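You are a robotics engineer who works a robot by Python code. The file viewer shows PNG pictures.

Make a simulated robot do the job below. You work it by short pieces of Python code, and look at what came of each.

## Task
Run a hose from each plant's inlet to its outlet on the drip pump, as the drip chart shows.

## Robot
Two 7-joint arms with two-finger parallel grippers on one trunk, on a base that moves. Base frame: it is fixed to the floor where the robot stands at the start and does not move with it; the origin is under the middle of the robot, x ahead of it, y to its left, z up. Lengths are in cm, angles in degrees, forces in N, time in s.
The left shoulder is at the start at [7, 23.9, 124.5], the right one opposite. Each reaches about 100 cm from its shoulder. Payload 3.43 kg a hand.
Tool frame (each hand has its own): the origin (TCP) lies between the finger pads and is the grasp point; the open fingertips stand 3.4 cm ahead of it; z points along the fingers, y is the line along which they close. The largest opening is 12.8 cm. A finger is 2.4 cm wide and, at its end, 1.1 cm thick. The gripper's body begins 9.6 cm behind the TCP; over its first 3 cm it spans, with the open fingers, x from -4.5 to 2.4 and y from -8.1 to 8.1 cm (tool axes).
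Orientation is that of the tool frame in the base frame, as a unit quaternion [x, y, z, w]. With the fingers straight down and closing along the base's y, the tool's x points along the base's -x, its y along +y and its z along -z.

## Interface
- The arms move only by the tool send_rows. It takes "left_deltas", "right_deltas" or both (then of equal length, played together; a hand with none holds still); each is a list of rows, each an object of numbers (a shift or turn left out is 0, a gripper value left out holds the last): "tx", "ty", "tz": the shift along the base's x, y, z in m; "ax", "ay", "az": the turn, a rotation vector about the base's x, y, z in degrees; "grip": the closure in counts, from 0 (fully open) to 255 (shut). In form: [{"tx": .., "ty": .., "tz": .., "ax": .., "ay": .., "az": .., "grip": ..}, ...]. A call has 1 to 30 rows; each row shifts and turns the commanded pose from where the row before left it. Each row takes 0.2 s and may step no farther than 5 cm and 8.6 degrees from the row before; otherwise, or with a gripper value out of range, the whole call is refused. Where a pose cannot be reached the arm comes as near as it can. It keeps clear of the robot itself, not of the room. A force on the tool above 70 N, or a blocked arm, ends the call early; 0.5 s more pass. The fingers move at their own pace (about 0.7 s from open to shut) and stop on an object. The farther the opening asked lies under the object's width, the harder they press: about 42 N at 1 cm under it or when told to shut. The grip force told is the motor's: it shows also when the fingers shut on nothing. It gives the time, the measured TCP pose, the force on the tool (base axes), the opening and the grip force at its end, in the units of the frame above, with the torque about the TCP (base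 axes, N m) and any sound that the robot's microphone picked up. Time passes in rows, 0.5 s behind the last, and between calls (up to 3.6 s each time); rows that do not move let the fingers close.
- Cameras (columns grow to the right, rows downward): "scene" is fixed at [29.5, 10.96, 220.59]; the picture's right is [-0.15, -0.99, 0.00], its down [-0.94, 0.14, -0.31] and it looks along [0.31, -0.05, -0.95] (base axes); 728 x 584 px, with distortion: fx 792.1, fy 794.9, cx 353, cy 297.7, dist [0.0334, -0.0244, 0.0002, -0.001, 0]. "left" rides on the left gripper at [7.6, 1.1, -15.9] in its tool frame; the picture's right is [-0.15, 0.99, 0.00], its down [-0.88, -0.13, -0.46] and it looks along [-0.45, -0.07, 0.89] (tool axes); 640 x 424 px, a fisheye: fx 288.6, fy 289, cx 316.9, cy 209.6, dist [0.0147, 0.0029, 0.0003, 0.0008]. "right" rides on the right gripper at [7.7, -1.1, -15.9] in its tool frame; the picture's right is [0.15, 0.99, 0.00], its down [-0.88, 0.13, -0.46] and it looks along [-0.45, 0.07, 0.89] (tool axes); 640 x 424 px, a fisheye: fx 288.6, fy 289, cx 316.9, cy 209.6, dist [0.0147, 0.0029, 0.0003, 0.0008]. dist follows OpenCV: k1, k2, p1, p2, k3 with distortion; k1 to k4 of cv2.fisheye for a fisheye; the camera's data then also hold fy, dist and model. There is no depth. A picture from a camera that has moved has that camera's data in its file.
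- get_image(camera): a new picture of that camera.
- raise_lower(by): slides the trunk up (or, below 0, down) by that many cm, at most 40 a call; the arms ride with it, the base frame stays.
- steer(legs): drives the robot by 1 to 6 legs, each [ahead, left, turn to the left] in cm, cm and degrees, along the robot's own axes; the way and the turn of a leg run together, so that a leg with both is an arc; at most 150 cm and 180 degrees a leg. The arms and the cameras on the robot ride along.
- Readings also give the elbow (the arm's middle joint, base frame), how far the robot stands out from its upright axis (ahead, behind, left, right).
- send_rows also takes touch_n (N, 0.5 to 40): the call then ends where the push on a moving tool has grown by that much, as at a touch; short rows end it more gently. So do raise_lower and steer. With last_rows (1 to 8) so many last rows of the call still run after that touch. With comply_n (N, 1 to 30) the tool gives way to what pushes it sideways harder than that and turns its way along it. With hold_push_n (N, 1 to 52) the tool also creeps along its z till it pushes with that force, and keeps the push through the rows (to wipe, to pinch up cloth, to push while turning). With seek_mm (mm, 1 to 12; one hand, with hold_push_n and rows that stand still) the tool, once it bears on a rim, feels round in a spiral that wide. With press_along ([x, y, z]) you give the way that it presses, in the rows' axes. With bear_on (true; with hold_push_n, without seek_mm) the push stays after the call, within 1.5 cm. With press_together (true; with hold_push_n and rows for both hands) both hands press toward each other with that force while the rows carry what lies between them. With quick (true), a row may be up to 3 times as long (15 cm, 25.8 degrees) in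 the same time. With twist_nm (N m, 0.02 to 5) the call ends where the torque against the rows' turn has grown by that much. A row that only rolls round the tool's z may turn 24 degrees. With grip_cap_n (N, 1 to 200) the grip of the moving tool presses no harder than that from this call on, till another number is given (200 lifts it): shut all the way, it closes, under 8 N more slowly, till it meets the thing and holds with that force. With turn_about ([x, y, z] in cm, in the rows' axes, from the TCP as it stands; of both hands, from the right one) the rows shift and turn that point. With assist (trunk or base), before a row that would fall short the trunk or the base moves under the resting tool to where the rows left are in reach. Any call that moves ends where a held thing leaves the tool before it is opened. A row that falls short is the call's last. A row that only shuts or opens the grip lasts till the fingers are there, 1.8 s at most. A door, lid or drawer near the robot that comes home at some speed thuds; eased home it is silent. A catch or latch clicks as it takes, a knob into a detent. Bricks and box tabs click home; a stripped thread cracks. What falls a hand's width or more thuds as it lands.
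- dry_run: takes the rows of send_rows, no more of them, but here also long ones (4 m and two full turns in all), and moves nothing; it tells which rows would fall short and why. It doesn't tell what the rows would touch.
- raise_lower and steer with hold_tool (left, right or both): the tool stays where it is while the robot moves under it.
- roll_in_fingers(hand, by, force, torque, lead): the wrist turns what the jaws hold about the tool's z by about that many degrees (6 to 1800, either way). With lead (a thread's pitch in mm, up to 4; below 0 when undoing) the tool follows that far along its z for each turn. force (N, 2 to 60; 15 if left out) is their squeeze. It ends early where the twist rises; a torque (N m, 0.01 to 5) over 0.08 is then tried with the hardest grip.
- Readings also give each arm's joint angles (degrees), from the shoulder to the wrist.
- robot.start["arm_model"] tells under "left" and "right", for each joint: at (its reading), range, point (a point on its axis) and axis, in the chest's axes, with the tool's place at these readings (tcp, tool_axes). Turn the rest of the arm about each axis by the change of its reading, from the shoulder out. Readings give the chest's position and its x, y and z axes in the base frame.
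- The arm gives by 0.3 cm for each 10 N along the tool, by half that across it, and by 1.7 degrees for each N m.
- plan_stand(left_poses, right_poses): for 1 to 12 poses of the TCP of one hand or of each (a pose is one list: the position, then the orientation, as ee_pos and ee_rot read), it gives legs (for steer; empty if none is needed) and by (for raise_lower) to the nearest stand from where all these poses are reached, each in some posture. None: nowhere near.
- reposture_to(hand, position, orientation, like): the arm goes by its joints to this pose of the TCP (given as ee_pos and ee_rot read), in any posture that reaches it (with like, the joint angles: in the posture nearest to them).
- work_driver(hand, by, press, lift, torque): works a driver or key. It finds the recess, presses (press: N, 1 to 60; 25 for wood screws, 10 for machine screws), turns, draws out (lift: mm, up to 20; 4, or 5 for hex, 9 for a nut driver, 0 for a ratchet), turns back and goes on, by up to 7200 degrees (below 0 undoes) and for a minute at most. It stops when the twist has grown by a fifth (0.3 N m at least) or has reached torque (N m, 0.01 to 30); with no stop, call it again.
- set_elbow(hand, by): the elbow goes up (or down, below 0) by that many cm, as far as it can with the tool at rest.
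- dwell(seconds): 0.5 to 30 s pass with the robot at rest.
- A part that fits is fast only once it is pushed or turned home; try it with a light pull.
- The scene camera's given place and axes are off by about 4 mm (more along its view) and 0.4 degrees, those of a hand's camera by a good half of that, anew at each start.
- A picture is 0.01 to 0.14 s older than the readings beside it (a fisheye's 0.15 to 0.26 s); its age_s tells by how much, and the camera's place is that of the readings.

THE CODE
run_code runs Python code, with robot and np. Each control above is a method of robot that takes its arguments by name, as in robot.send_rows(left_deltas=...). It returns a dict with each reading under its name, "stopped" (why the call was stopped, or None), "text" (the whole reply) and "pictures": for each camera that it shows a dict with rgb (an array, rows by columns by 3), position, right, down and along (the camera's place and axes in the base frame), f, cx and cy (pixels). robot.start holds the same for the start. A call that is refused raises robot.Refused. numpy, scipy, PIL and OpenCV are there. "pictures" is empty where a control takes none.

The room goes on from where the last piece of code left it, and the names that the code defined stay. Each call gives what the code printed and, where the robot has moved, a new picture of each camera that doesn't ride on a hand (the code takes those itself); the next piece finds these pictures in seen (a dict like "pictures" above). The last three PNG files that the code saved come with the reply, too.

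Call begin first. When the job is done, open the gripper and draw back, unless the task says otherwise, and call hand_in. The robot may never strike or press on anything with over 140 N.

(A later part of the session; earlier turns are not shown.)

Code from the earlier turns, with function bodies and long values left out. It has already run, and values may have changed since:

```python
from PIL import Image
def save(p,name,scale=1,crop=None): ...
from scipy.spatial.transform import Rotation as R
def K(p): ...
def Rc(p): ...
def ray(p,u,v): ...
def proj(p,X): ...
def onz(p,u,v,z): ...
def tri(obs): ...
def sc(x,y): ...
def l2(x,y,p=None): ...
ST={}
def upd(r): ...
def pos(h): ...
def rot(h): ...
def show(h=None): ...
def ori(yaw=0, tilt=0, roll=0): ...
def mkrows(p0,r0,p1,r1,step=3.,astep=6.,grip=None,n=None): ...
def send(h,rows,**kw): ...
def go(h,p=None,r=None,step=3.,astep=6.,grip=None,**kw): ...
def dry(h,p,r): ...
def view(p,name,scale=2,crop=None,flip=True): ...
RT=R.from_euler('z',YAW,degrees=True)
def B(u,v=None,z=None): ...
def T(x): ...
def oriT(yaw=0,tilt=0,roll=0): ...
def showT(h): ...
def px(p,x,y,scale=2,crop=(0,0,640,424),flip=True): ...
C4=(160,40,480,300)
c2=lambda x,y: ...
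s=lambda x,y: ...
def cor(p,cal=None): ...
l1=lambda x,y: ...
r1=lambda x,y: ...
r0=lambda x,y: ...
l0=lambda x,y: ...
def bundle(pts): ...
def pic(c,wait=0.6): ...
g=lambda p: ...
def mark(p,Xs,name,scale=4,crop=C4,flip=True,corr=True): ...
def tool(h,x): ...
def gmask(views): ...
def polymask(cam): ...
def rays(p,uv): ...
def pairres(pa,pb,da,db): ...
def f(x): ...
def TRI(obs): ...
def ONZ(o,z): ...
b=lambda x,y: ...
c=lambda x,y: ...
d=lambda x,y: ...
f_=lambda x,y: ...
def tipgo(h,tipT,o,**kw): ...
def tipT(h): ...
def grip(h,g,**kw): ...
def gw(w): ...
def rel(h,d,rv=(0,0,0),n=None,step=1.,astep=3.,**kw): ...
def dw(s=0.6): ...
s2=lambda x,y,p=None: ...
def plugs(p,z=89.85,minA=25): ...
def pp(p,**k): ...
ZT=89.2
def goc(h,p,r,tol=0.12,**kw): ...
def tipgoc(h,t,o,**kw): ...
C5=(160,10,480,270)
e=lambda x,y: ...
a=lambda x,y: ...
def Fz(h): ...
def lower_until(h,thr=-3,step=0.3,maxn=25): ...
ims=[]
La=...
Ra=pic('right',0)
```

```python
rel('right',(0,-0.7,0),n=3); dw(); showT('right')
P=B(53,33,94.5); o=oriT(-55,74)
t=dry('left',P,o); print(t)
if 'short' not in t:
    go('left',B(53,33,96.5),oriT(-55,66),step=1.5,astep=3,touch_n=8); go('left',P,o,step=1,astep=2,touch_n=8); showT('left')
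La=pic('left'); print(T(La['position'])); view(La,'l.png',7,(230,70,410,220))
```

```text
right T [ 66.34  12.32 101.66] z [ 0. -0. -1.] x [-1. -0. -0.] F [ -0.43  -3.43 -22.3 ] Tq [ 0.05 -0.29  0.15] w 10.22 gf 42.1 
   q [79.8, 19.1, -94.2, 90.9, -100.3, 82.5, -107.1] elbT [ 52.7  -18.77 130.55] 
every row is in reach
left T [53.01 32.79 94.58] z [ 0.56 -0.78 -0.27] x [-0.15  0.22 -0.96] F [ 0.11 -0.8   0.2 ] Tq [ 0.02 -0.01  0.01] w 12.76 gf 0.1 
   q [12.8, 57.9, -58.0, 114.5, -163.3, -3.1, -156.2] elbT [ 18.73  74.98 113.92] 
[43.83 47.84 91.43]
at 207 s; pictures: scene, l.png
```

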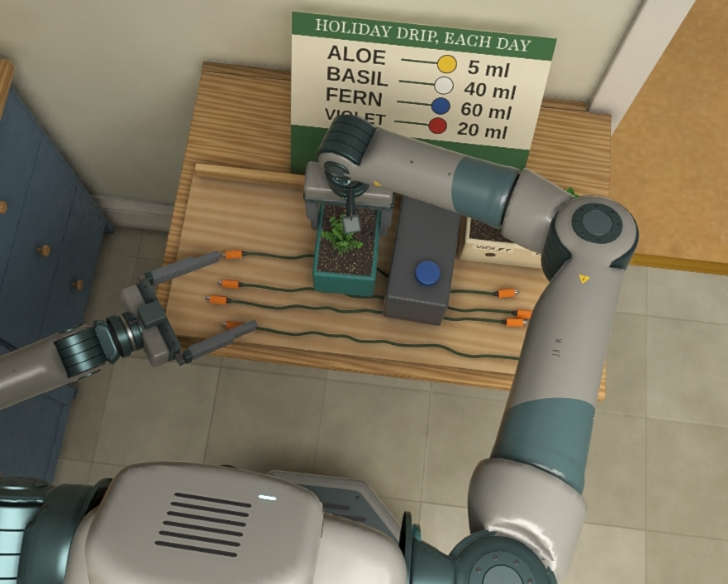

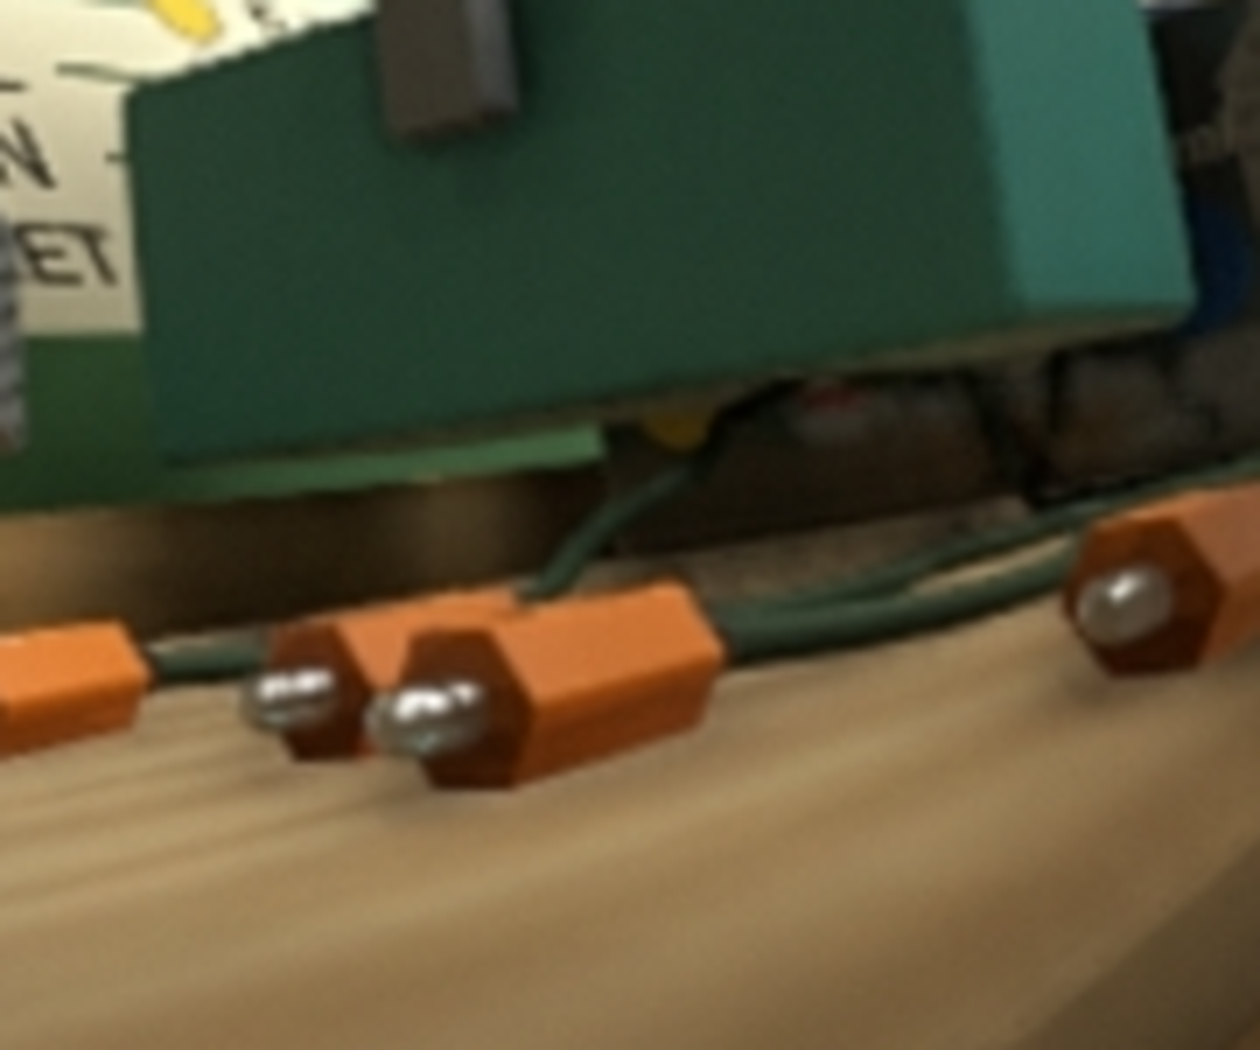

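```python
def ONP(o,ax,val):
    q=cor(o[0]); c,d=ray(q,o[1],o[2]); c=T(c); d=RT.inv().apply(d); return c+d*(val-c[ax])/d[ax]
g=lambda x,y:px(La,x,y,7,(230,70,410,220))
for xy in [(545,595),(690,465),(735,405),(790,380),(965,378),(1020,480)]: print(xy,ONP(g(*xy),0,61),ONP(g(*xy),0,62))
print(ONP(g(1025,312),1,17.4),ONP(g(165,465),1,17.4),ONP(g(1192,305),1,7.2))
im=La['rgb'][140:185,250:340][::-1,::-1].astype(float); im=np.clip(255*(im/110)**0.7,0,255).astype(np.uint8)
Image.fromarray(im).resize((1260,630),Image.BICUBIC).save('l.png')
```

```text
(545, 595) [61.   24.6  89.91] [62.   23.25 89.82]
(690, 465) [61.   20.33 91.44] [62.   18.73 91.43]
(735, 405) [61.   18.68 92.31] [62.   16.99 92.36]
(790, 380) [61.   16.7  92.64] [62.   14.89 92.71]
(965, 378) [61.    9.33 92.34] [62.    7.08 92.39]
(1020, 480) [61.    7.29 90.02] [62.    4.92 89.94]
[56.19 17.4  93.03] [75.94 17.4  92.85] [56.6   7.2  93.04]
at 207 s; pictures: l.png
```

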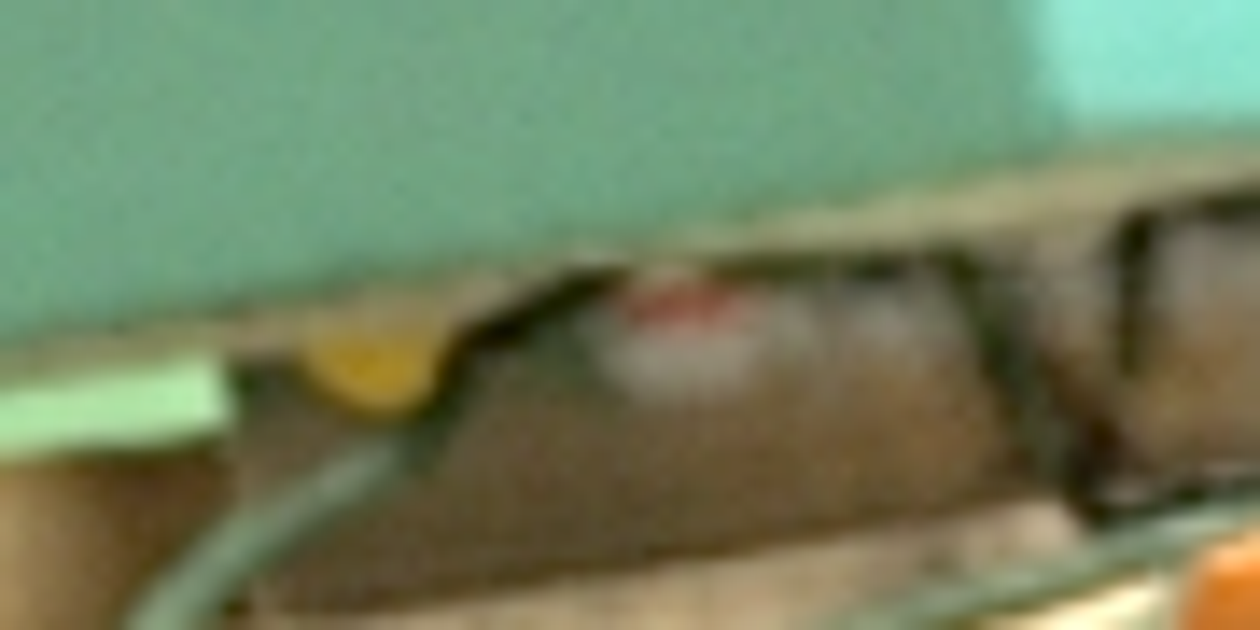

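```python
go('left',B(53,33,98),oriT(-55,60),step=1.5,astep=3); go('left',B(52,44,112),oriT(-30,25)); showT('left')
go('left',B(55,46,112),oriT(30,0)); go('left',B(60,42,106),oriT(90,-15)); showT('left')
La=pic('left'); pp(La); view(La,'l.png',2); showT('right')
```

```text
left T [ 51.87  43.91 111.92] z [ 0.37 -0.21 -0.91] x [-0.78  0.45 -0.43] F [-0.12  0.07  0.4 ] Tq [0.01 0.03 0.  ] w 12.76 gf 0.1 
   q [59.6, 69.2, -64.1, 141.9, -115.0, 76.9, -139.5] elbT [ 27.76  79.12 130.52] 
left T [ 59.86  42.14 106.1 ] z [ 0.   -0.26 -0.97] x [ 0.   -0.97  0.26] F [-0.01  0.82  0.4 ] Tq [ 0.02 -0.01  0.02] w 12.76 gf 0.0 
   q [56.6, 52.5, -58.8, 111.7, -98.2, 88.2, -37.1] elbT [ 36.28  72.42 124.18] 
{'c': array([49.94, 30.3 , 89.85]), 'ang': np.float64(89.1), 'size': array([2.58, 0.42]), 'A': 72, 'px': array([393.24,  66.07])}
{'c': array([56.96, 32.18, 89.85]), 'ang': np.float64(94.1), 'size': array([2.63, 1.41]), 'A': 272, 'px': array([335.88,  87.04])}
{'c': array([62.47, 32.48, 89.85]), 'ang': np.float64(103.2), 'size': array([2.77, 1.42]), 'A': 286, 'px': array([288.55,  96.36])}
{'c': array([54.02, 33.9 , 89.85]), 'ang': np.float64(96.2), 'size': array([2.76, 1.58]), 'A': 181, 'px': array([363.48,  98.62])}
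right T [ 66.33  12.5  101.76] z [ 0. -0. -1.] x [-1.  0. -0.] F [ -0.19  -3.16 -23.  ] Tq [ 0.02 -0.25  0.06] w 10.22 gf 42.2 
   q [79.6, 19.0, -94.3, 90.8, -100.5, 82.3, -107.1] elbT [ 52.61 -18.57 130.91]
at 217 s; pictures: scene, l.png
```

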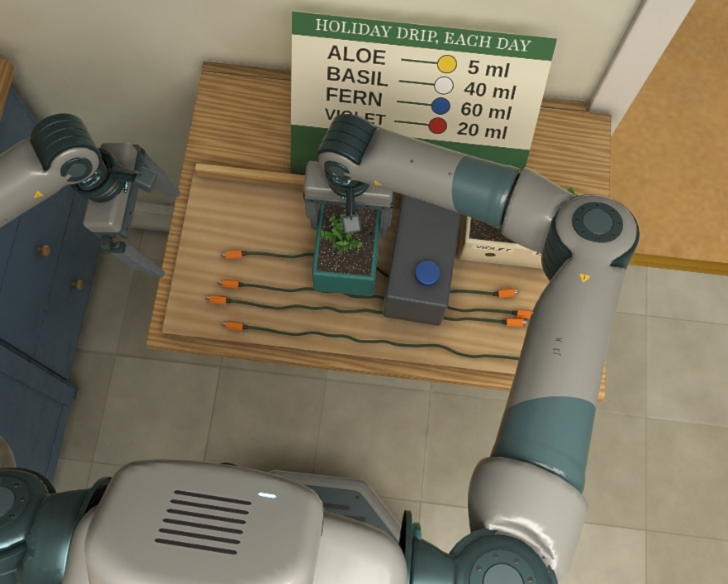

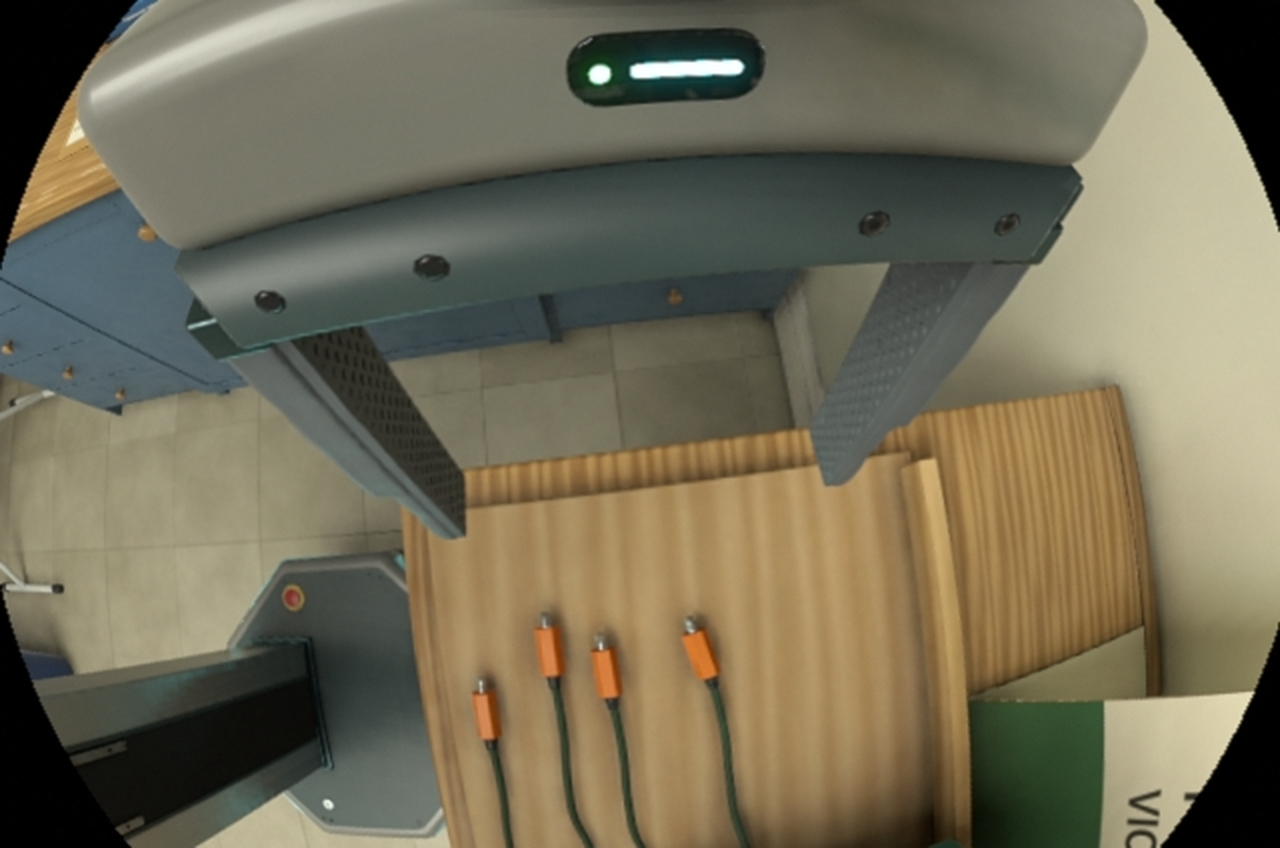

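```python
o=oriT(100,-10)
tipgo('left',(62.47,32.5,95),o,grip=gw(3)); tipgoc('left',(62.47,32.5,90.8),o,step=1.5)
rel('left',(0,0,ZT+0.33-tipT('left')[2]),step=0.3,touch_n=3); print(tipT('left'))
grip('left',255,grip_cap_n=200); showT('left')
La=pic('left'); view(La,'l.png',4,C4)
rel('left',(0,0,0.25),n=1)
def FT(h): return RT.inv().apply(ST[h+'_force'])
for i in range(4):
    rel('left',(0,0.4,0),n=2,touch_n=12); dw(0.5); print(tipT('left'),FT('left'),FT('right'),ST['left_width'])
    if np.linalg.norm(FT('left'))>14: break
```

```text
[62.45 32.43 89.66]
left T [62.4  33.08 93.06] z [ 0.03 -0.17 -0.99] x [ 0.17 -0.97  0.17] F [0.21 0.78 2.7 ] Tq [-0.02  0.01 -0.03] w 1.24 gf 42.1 
   q [52.1, 37.7, -68.6, 101.6, -115.6, 82.8, -22.6] elbT [ 40.71  63.98 117.18] 
[62.56 32.83 89.9 ] [ 0.59 -3.36  0.5 ] [  0.21  -0.77 -23.2 ] 1.2
[62.63 33.   90.01] [ 0.01 -5.07  1.2 ] [  0.22   1.1  -21.5 ] 1.2
[62.59 33.3  90.1 ] [ 0.28 -6.45  1.4 ] [ -0.52   3.48 -23.8 ] 1.2
[62.38 33.52 90.02] [-0.2  -9.68  1.4 ] [  0.75   5.69 -24.4 ] 1.2
at 234 s; pictures: scene, l.png
```

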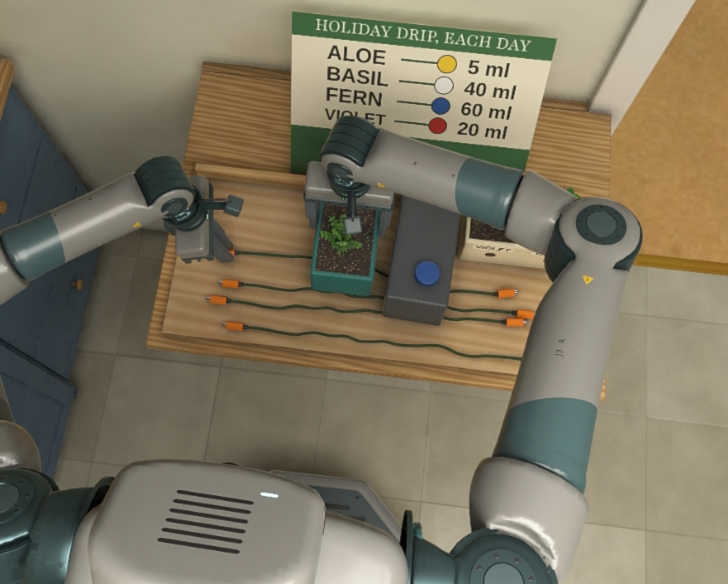

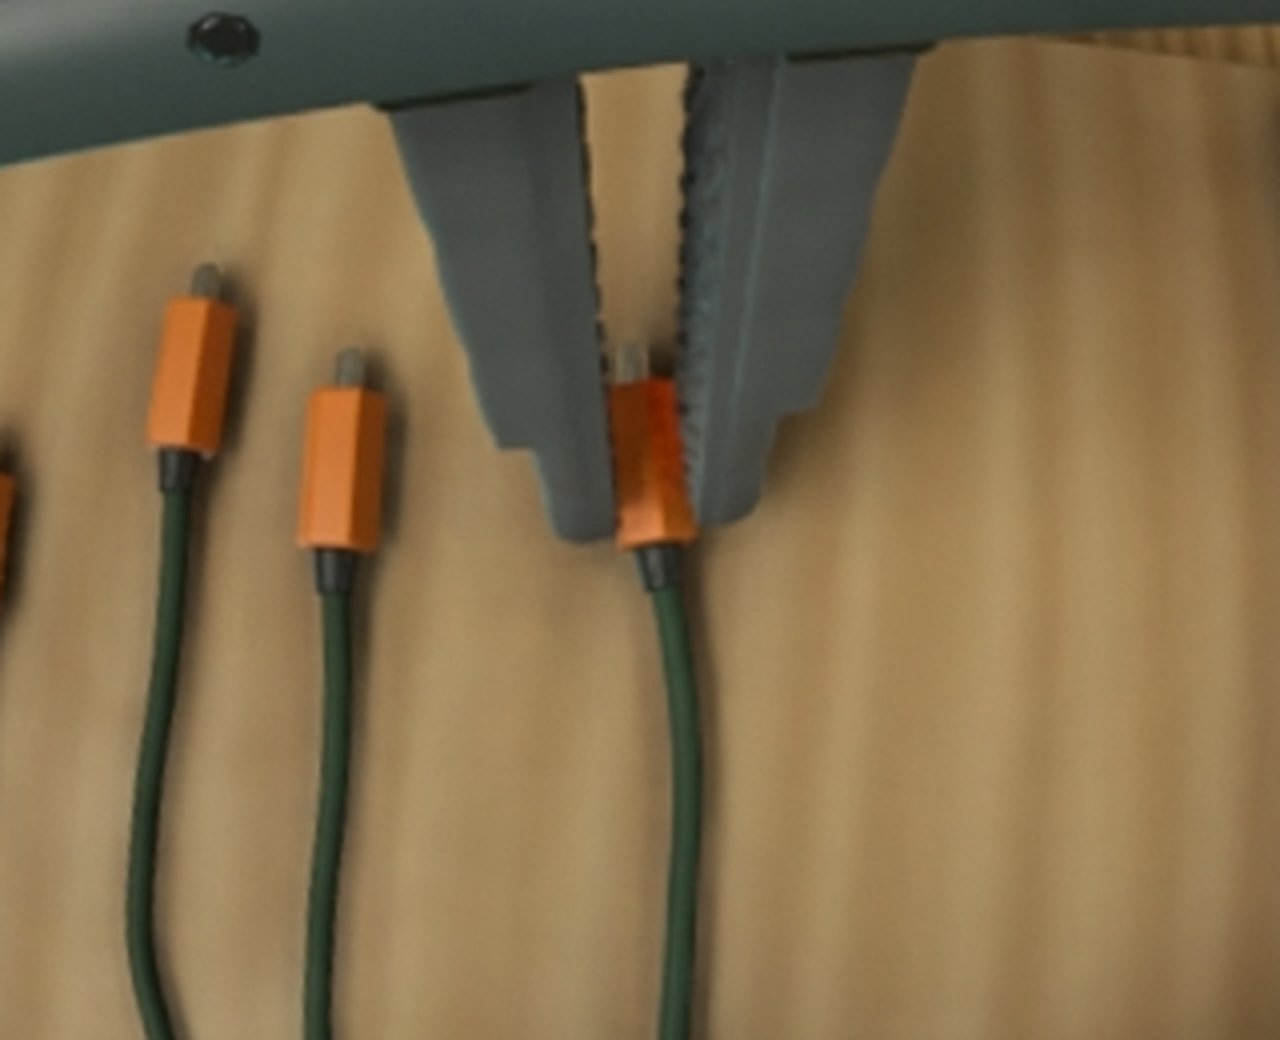

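```python
for i in range(9):
    rel('left',(0,0.35,0),n=2,touch_n=12); dw(0.5); print(tipT('left'),FT('left'),'|',tipT('right'),FT('right'),RT.inv().apply(ST['right_ft_torque']),ST['left_width'])
    if np.linalg.norm(FT('left'))>21 or ST['stopped']: break
Ra=pic('right',0); view(Ra,'r.png',4,C4); La=pic('left',0); view(La,'l.png',4,(160,0,480,260))
```

```text
[62.41 33.95 90.06] [  0.87 -11.36   1.3 ] | [66.41 13.02 98.48] [  1.1    9.82 -22.6 ] [ 0.86 -0.45 -0.34] 1.21
[62.61 34.12 90.18] [ -0.04 -13.78   2.4 ] | [66.44 13.03 98.44] [  0.57  10.61 -22.8 ] [ 1.04 -0.41 -0.38] 1.21
[62.48 34.3  90.2 ] [  0.07 -15.72   2.6 ] | [66.56 12.95 98.43] [  1.19  11.4  -24.1 ] [ 1.09 -0.42 -0.46] 1.21
stopped: stopped in row 2 (left hand): the force on the tool changed by as much as was asked; the commanded pose now lies on the row's line, as far along as the tool got
[62.6  34.57 89.98] [ -0.3  -10.85   1.7 ] | [66.51 13.12 98.29] [  2.13   5.95 -23.3 ] [ 0.54 -0.37 -0.19] 1.2
[62.51 34.61 89.94] [ -0.98 -13.72   1.2 ] | [66.41 13.02 98.13] [  1.11   6.3  -25.1 ] [ 0.68 -0.47 -0.19] 1.19
[62.5  35.02 90.26] [ -0.44 -15.75   1.5 ] | [66.5  13.21 98.14] [  0.45   7.58 -26.4 ] [ 0.7  -0.52 -0.24] 1.19
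[62.7  35.12 90.17] [ -1.71 -17.95   2.7 ] | [66.31 13.4  98.25] [  1.85   9.71 -25.3 ] [ 0.87 -0.54 -0.32] 1.19
[62.63 35.51 90.23] [ -0.86 -21.14   2.8 ] | [66.49 13.41 98.16] [  1.34  12.37 -26.5 ] [ 1.08 -0.61 -0.37] 1.19
at 248 s; pictures: scene, r.png, l.png
```

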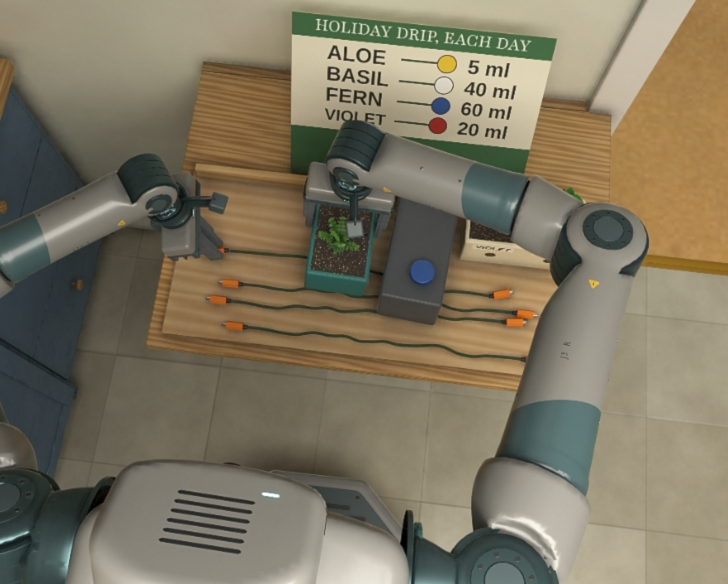

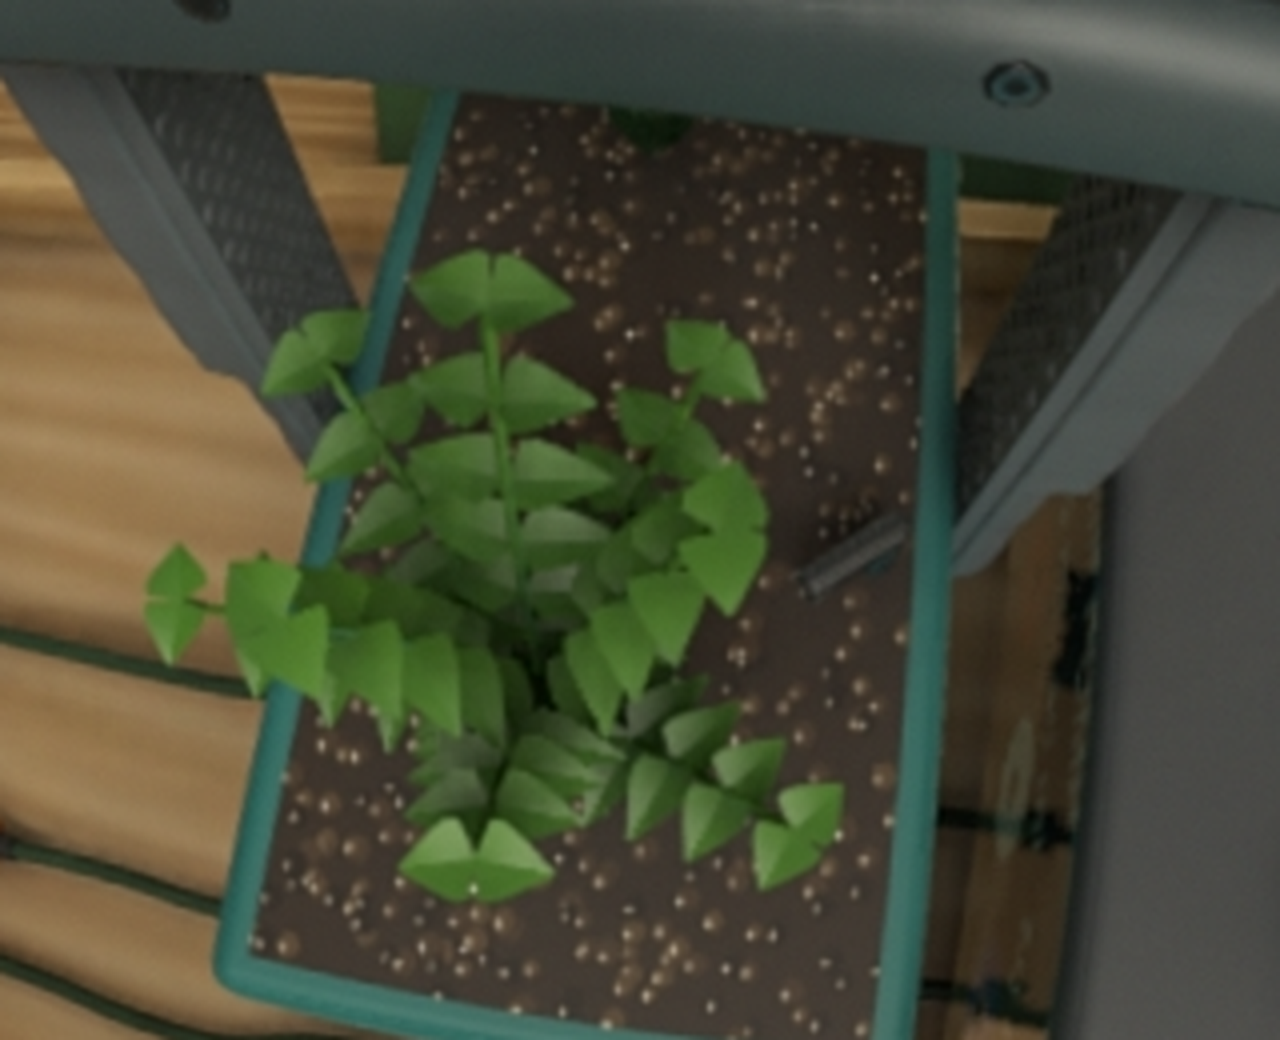

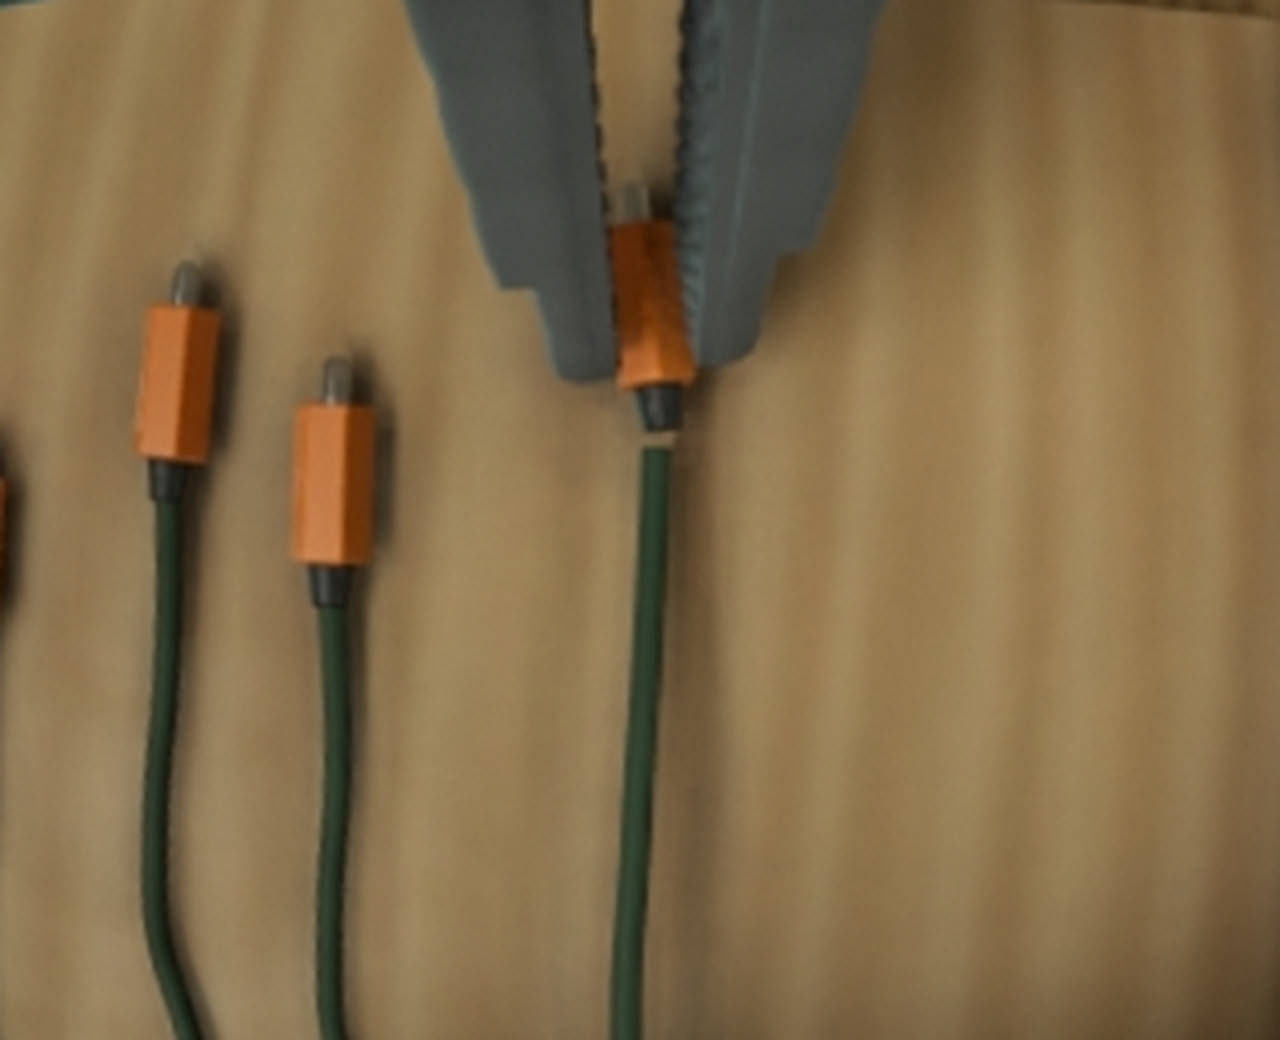

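```python
rel('left',(0,-3.2,0),n=6); dw(0.5); print(tipT('left'),FT('left'),'|',tipT('right'),FT('right'),RT.inv().apply(ST['right_ft_torque']),ST['left_width'])
Ra=pic('right',0); view(Ra,'r.png',4,C4); La=pic('left',0); view(La,'l.png',4,(160,0,480,260)); Sa=pic('scene',0); save(Sa,'s.png',3,(140,130,630,410))
```

```text
[62.63 33.25 89.91] [ 0.1   1.17 -0.2 ] | [66.33 12.98 98.36] [  0.69   0.91 -15.5 ] [ 0.02 -0.05  0.03] 1.19
at 250 s; pictures: scene, r.png, l.png, s.png
```

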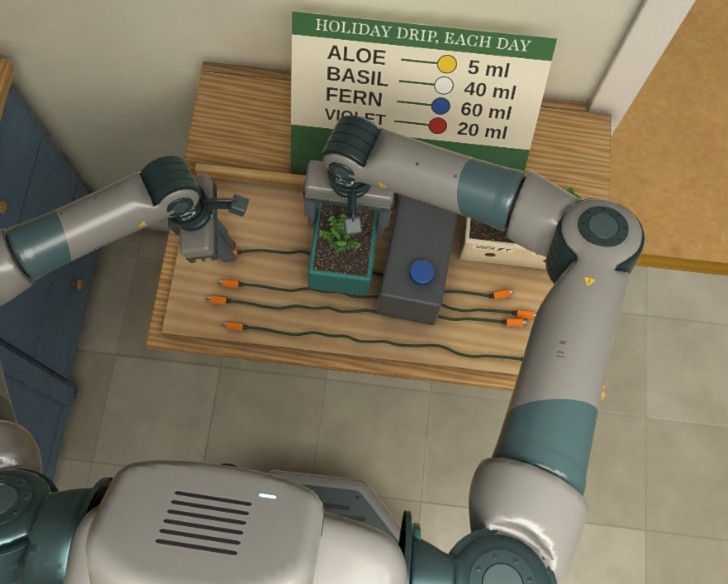

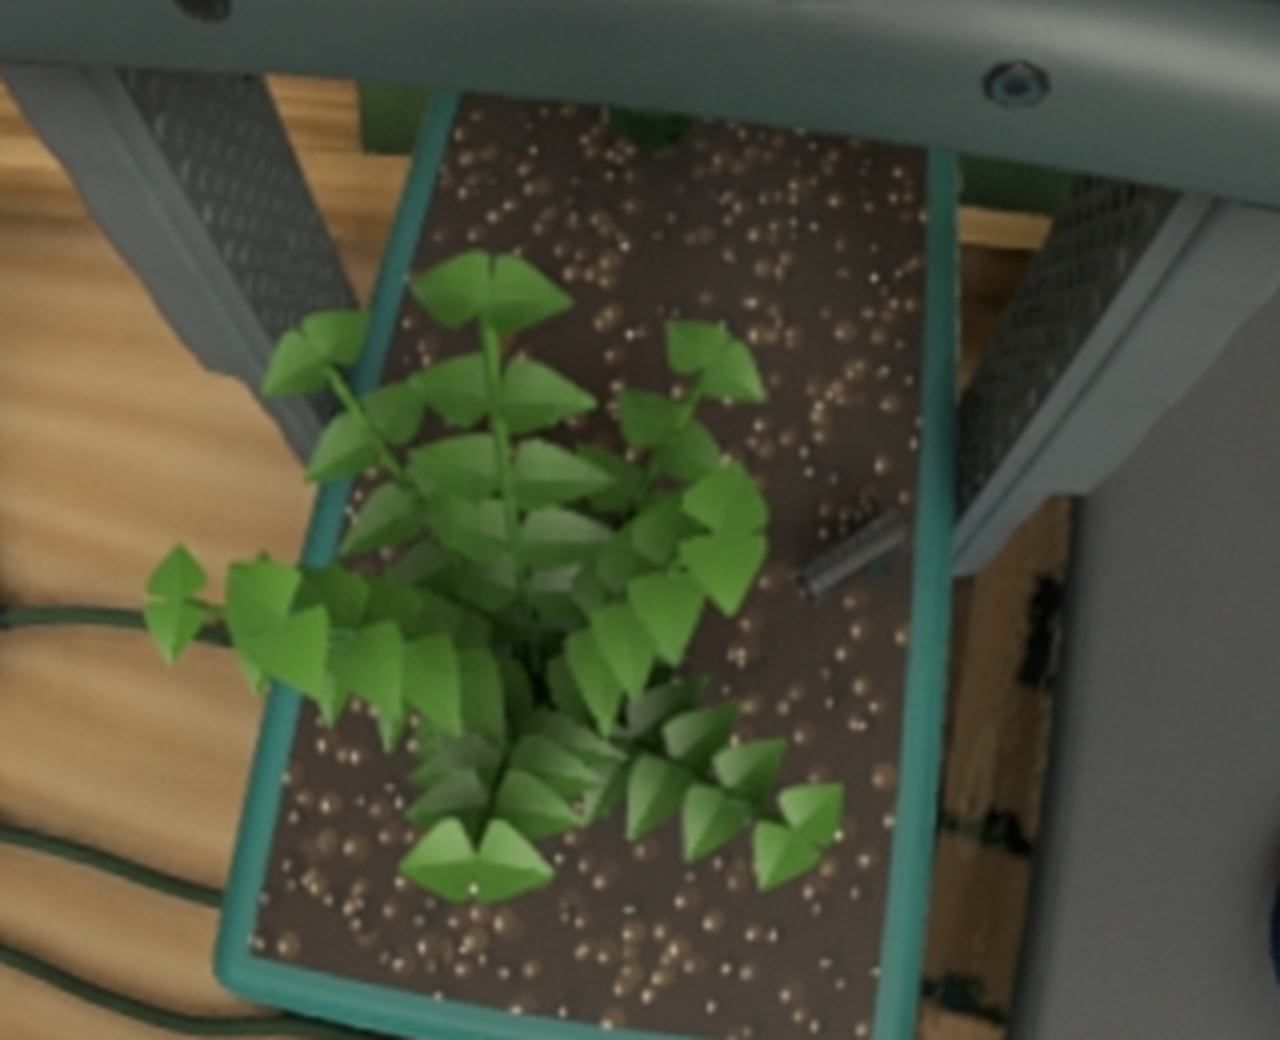

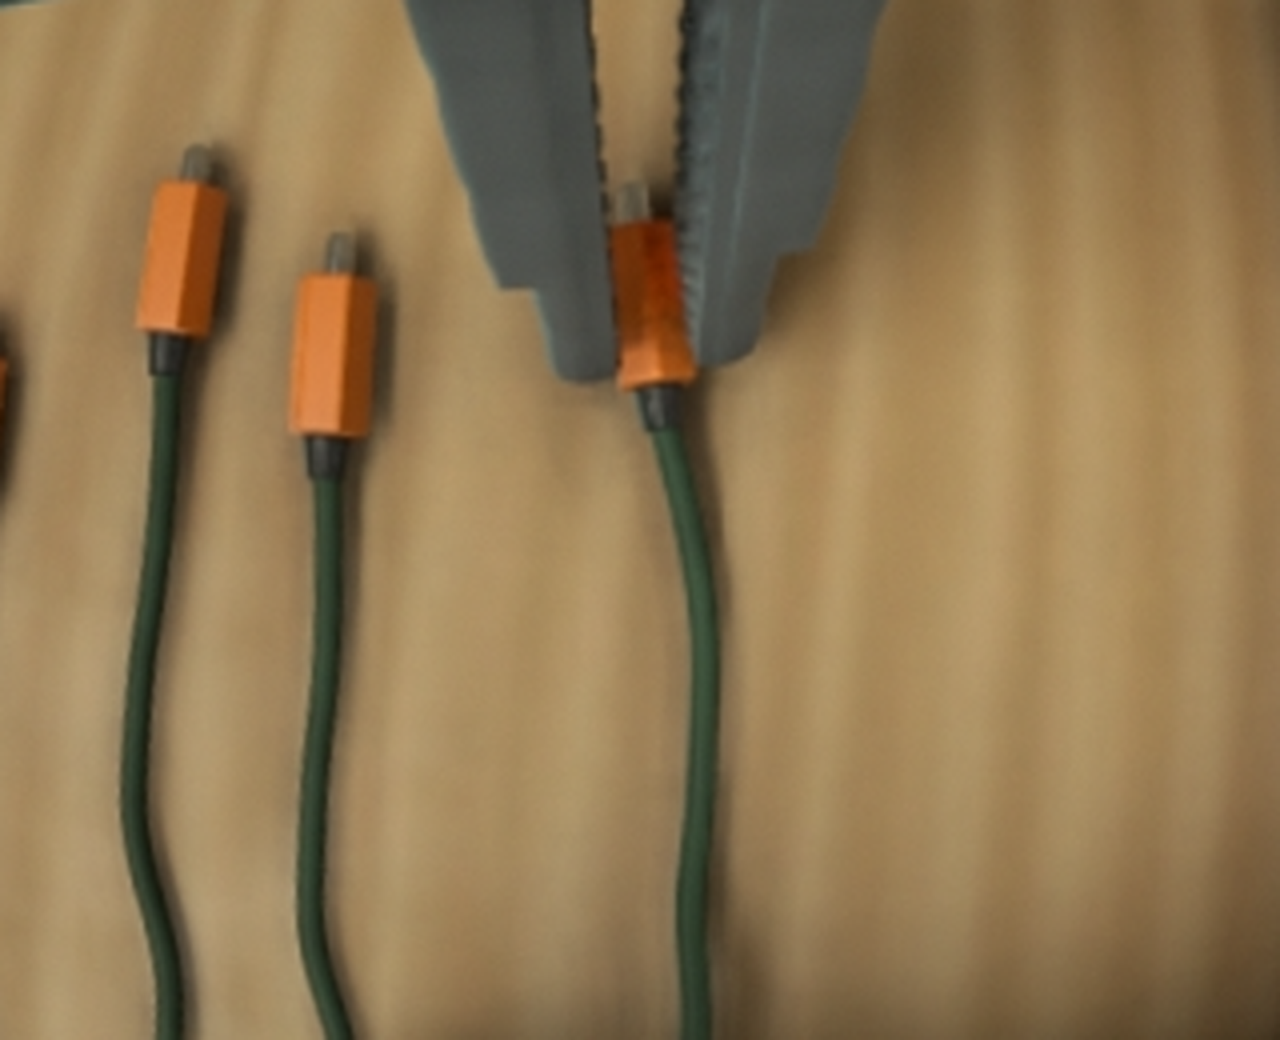

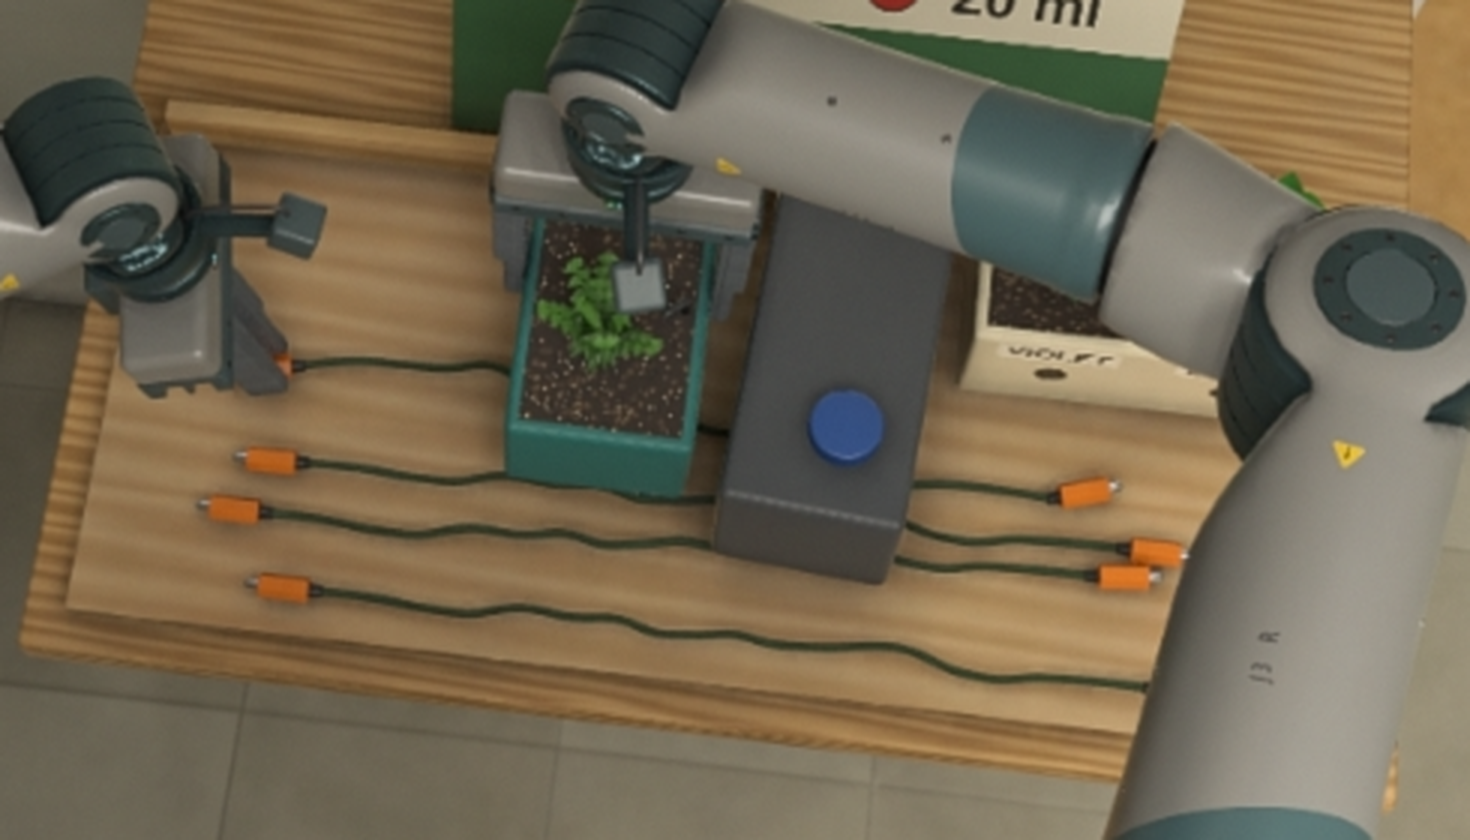

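```python
def both(dl,dr,n,**kw):
    rl=mkrows(np.zeros(3),R.identity(),RT.apply(np.array(dl,float)),R.identity(),n=n); rr=mkrows(np.zeros(3),R.identity(),RT.apply(np.array(dr,float)),R.identity(),n=n)
    r=upd(robot.send_rows(left_deltas=rl,right_deltas=rr,**kw)); 
    if r['stopped']: print('stopped',r['stopped'])
both((0,0.8,0),(0,0.6,-1.5),6); dw(0.5); print(tipT('right'),FT('right'),FT('left'))
both((0,0.7,-0.2),(0,0.6,-1.4),6); dw(0.5); print(tipT('right'),FT('right'),FT('left'),tipT('left'))
lower_until('right',thr=-3.5,step=0.25); showT('right'); showT('left')
```

```text
[66.53 13.62 97.  ] [  0.27   1.31 -14.8 ] [-0.05  0.19 -0.2 ]
[66.59 14.16 95.63] [ -0.64  -0.69 -14.5 ] [ 1.17 -0.1   1.5 ] [62.72 34.65 89.86]
  z 95.35 Fz -11.9 [-0.28  0.17  0.06]
  z 95.39 Fz -8.9 [-0.35  0.25  0.09]
  z 95.39 Fz -4.1 [-0.57  0.42  0.13]
  z 95.20 Fz -0.2 [-0.62  0.51  0.21]
right T [66.65 14.08 98.6 ] z [-0.    0.03 -1.  ] x [-1.    0.01  0.  ] F [ 4.81  0.98 -0.2 ] Tq [-0.62  0.51  0.21] w 10.22 gf 41.7 
   q [76.9, 17.1, -94.6, 87.3, -101.9, 79.6, -107.5] elbT [ 52.81 -17.12 128.44] 
left T [62.38 35.22 93.18] z [ 0.03 -0.17 -0.99] x [ 0.17 -0.97  0.17] F [ 1.36 -0.05  1.4 ] Tq [0.04 0.02 0.02] w 1.19 gf 41.8 
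   q [51.8, 39.9, -68.1, 101.6, -114.7, 82.2, -24.6] elbT [ 39.9   65.3  117.25]
at 259 s; pictures: scene
```

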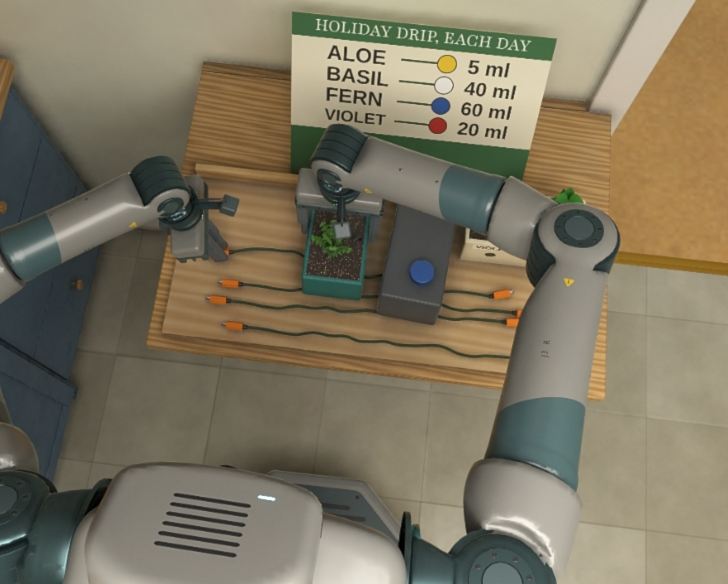

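```python
rel('right',(0,0,-0.2),(1.5,-1.2,0),n=3); dw(0.5); showT('right')
for w in (9.7,10.1,10.6,11.4): grip('right',gw(w))
showT('right')
rel('right',(0,0,8),step=2,touch_n=6)
rel('left',(0,0,-0.4),step=0.2,touch_n=3); grip('left',gw(2.6)); rel('left',(0,1,8),step=2)
tipgo('right',(66,10,114),oriT(0,0),grip=0); tipgo('right',(63,0,114),oriT(0,0))
Ra=pic('right'); view(Ra,'r.png',4,C5); Sa=pic('scene',0); save(Sa,'s.png',3,(140,130,630,410))
```

```text
right T [66.64 13.98 98.45] z [ 0.02  0.04 -1.  ] x [-1.    0.01 -0.02] F [ 5.2  -0.47  2.2 ] Tq [-0.92  0.52  0.38] w 10.21 gf 41.7 
   q [76.7, 17.8, -94.6, 88.4, -103.1, 78.5, -107.3] elbT [ 52.61 -17.69 128.41] 
right T [66.48 13.97 98.56] z [ 0.02  0.04 -1.  ] x [-1.    0.01 -0.02] F [ 1.47  0.7  -0.3 ] Tq [-0.01  0.02 -0.01] w 11.36 gf 0.1 
   q [76.8, 17.6, -94.7, 88.2, -102.9, 78.7, -107.3] elbT [ 52.35 -17.59 128.49] 
stopped: stopped in row 2 (left hand): the force on the tool changed by as much as was asked; the commanded pose now lies on the row's line, as far along as the tool got
at 276 s; pictures: scene, r.png, s.png
```

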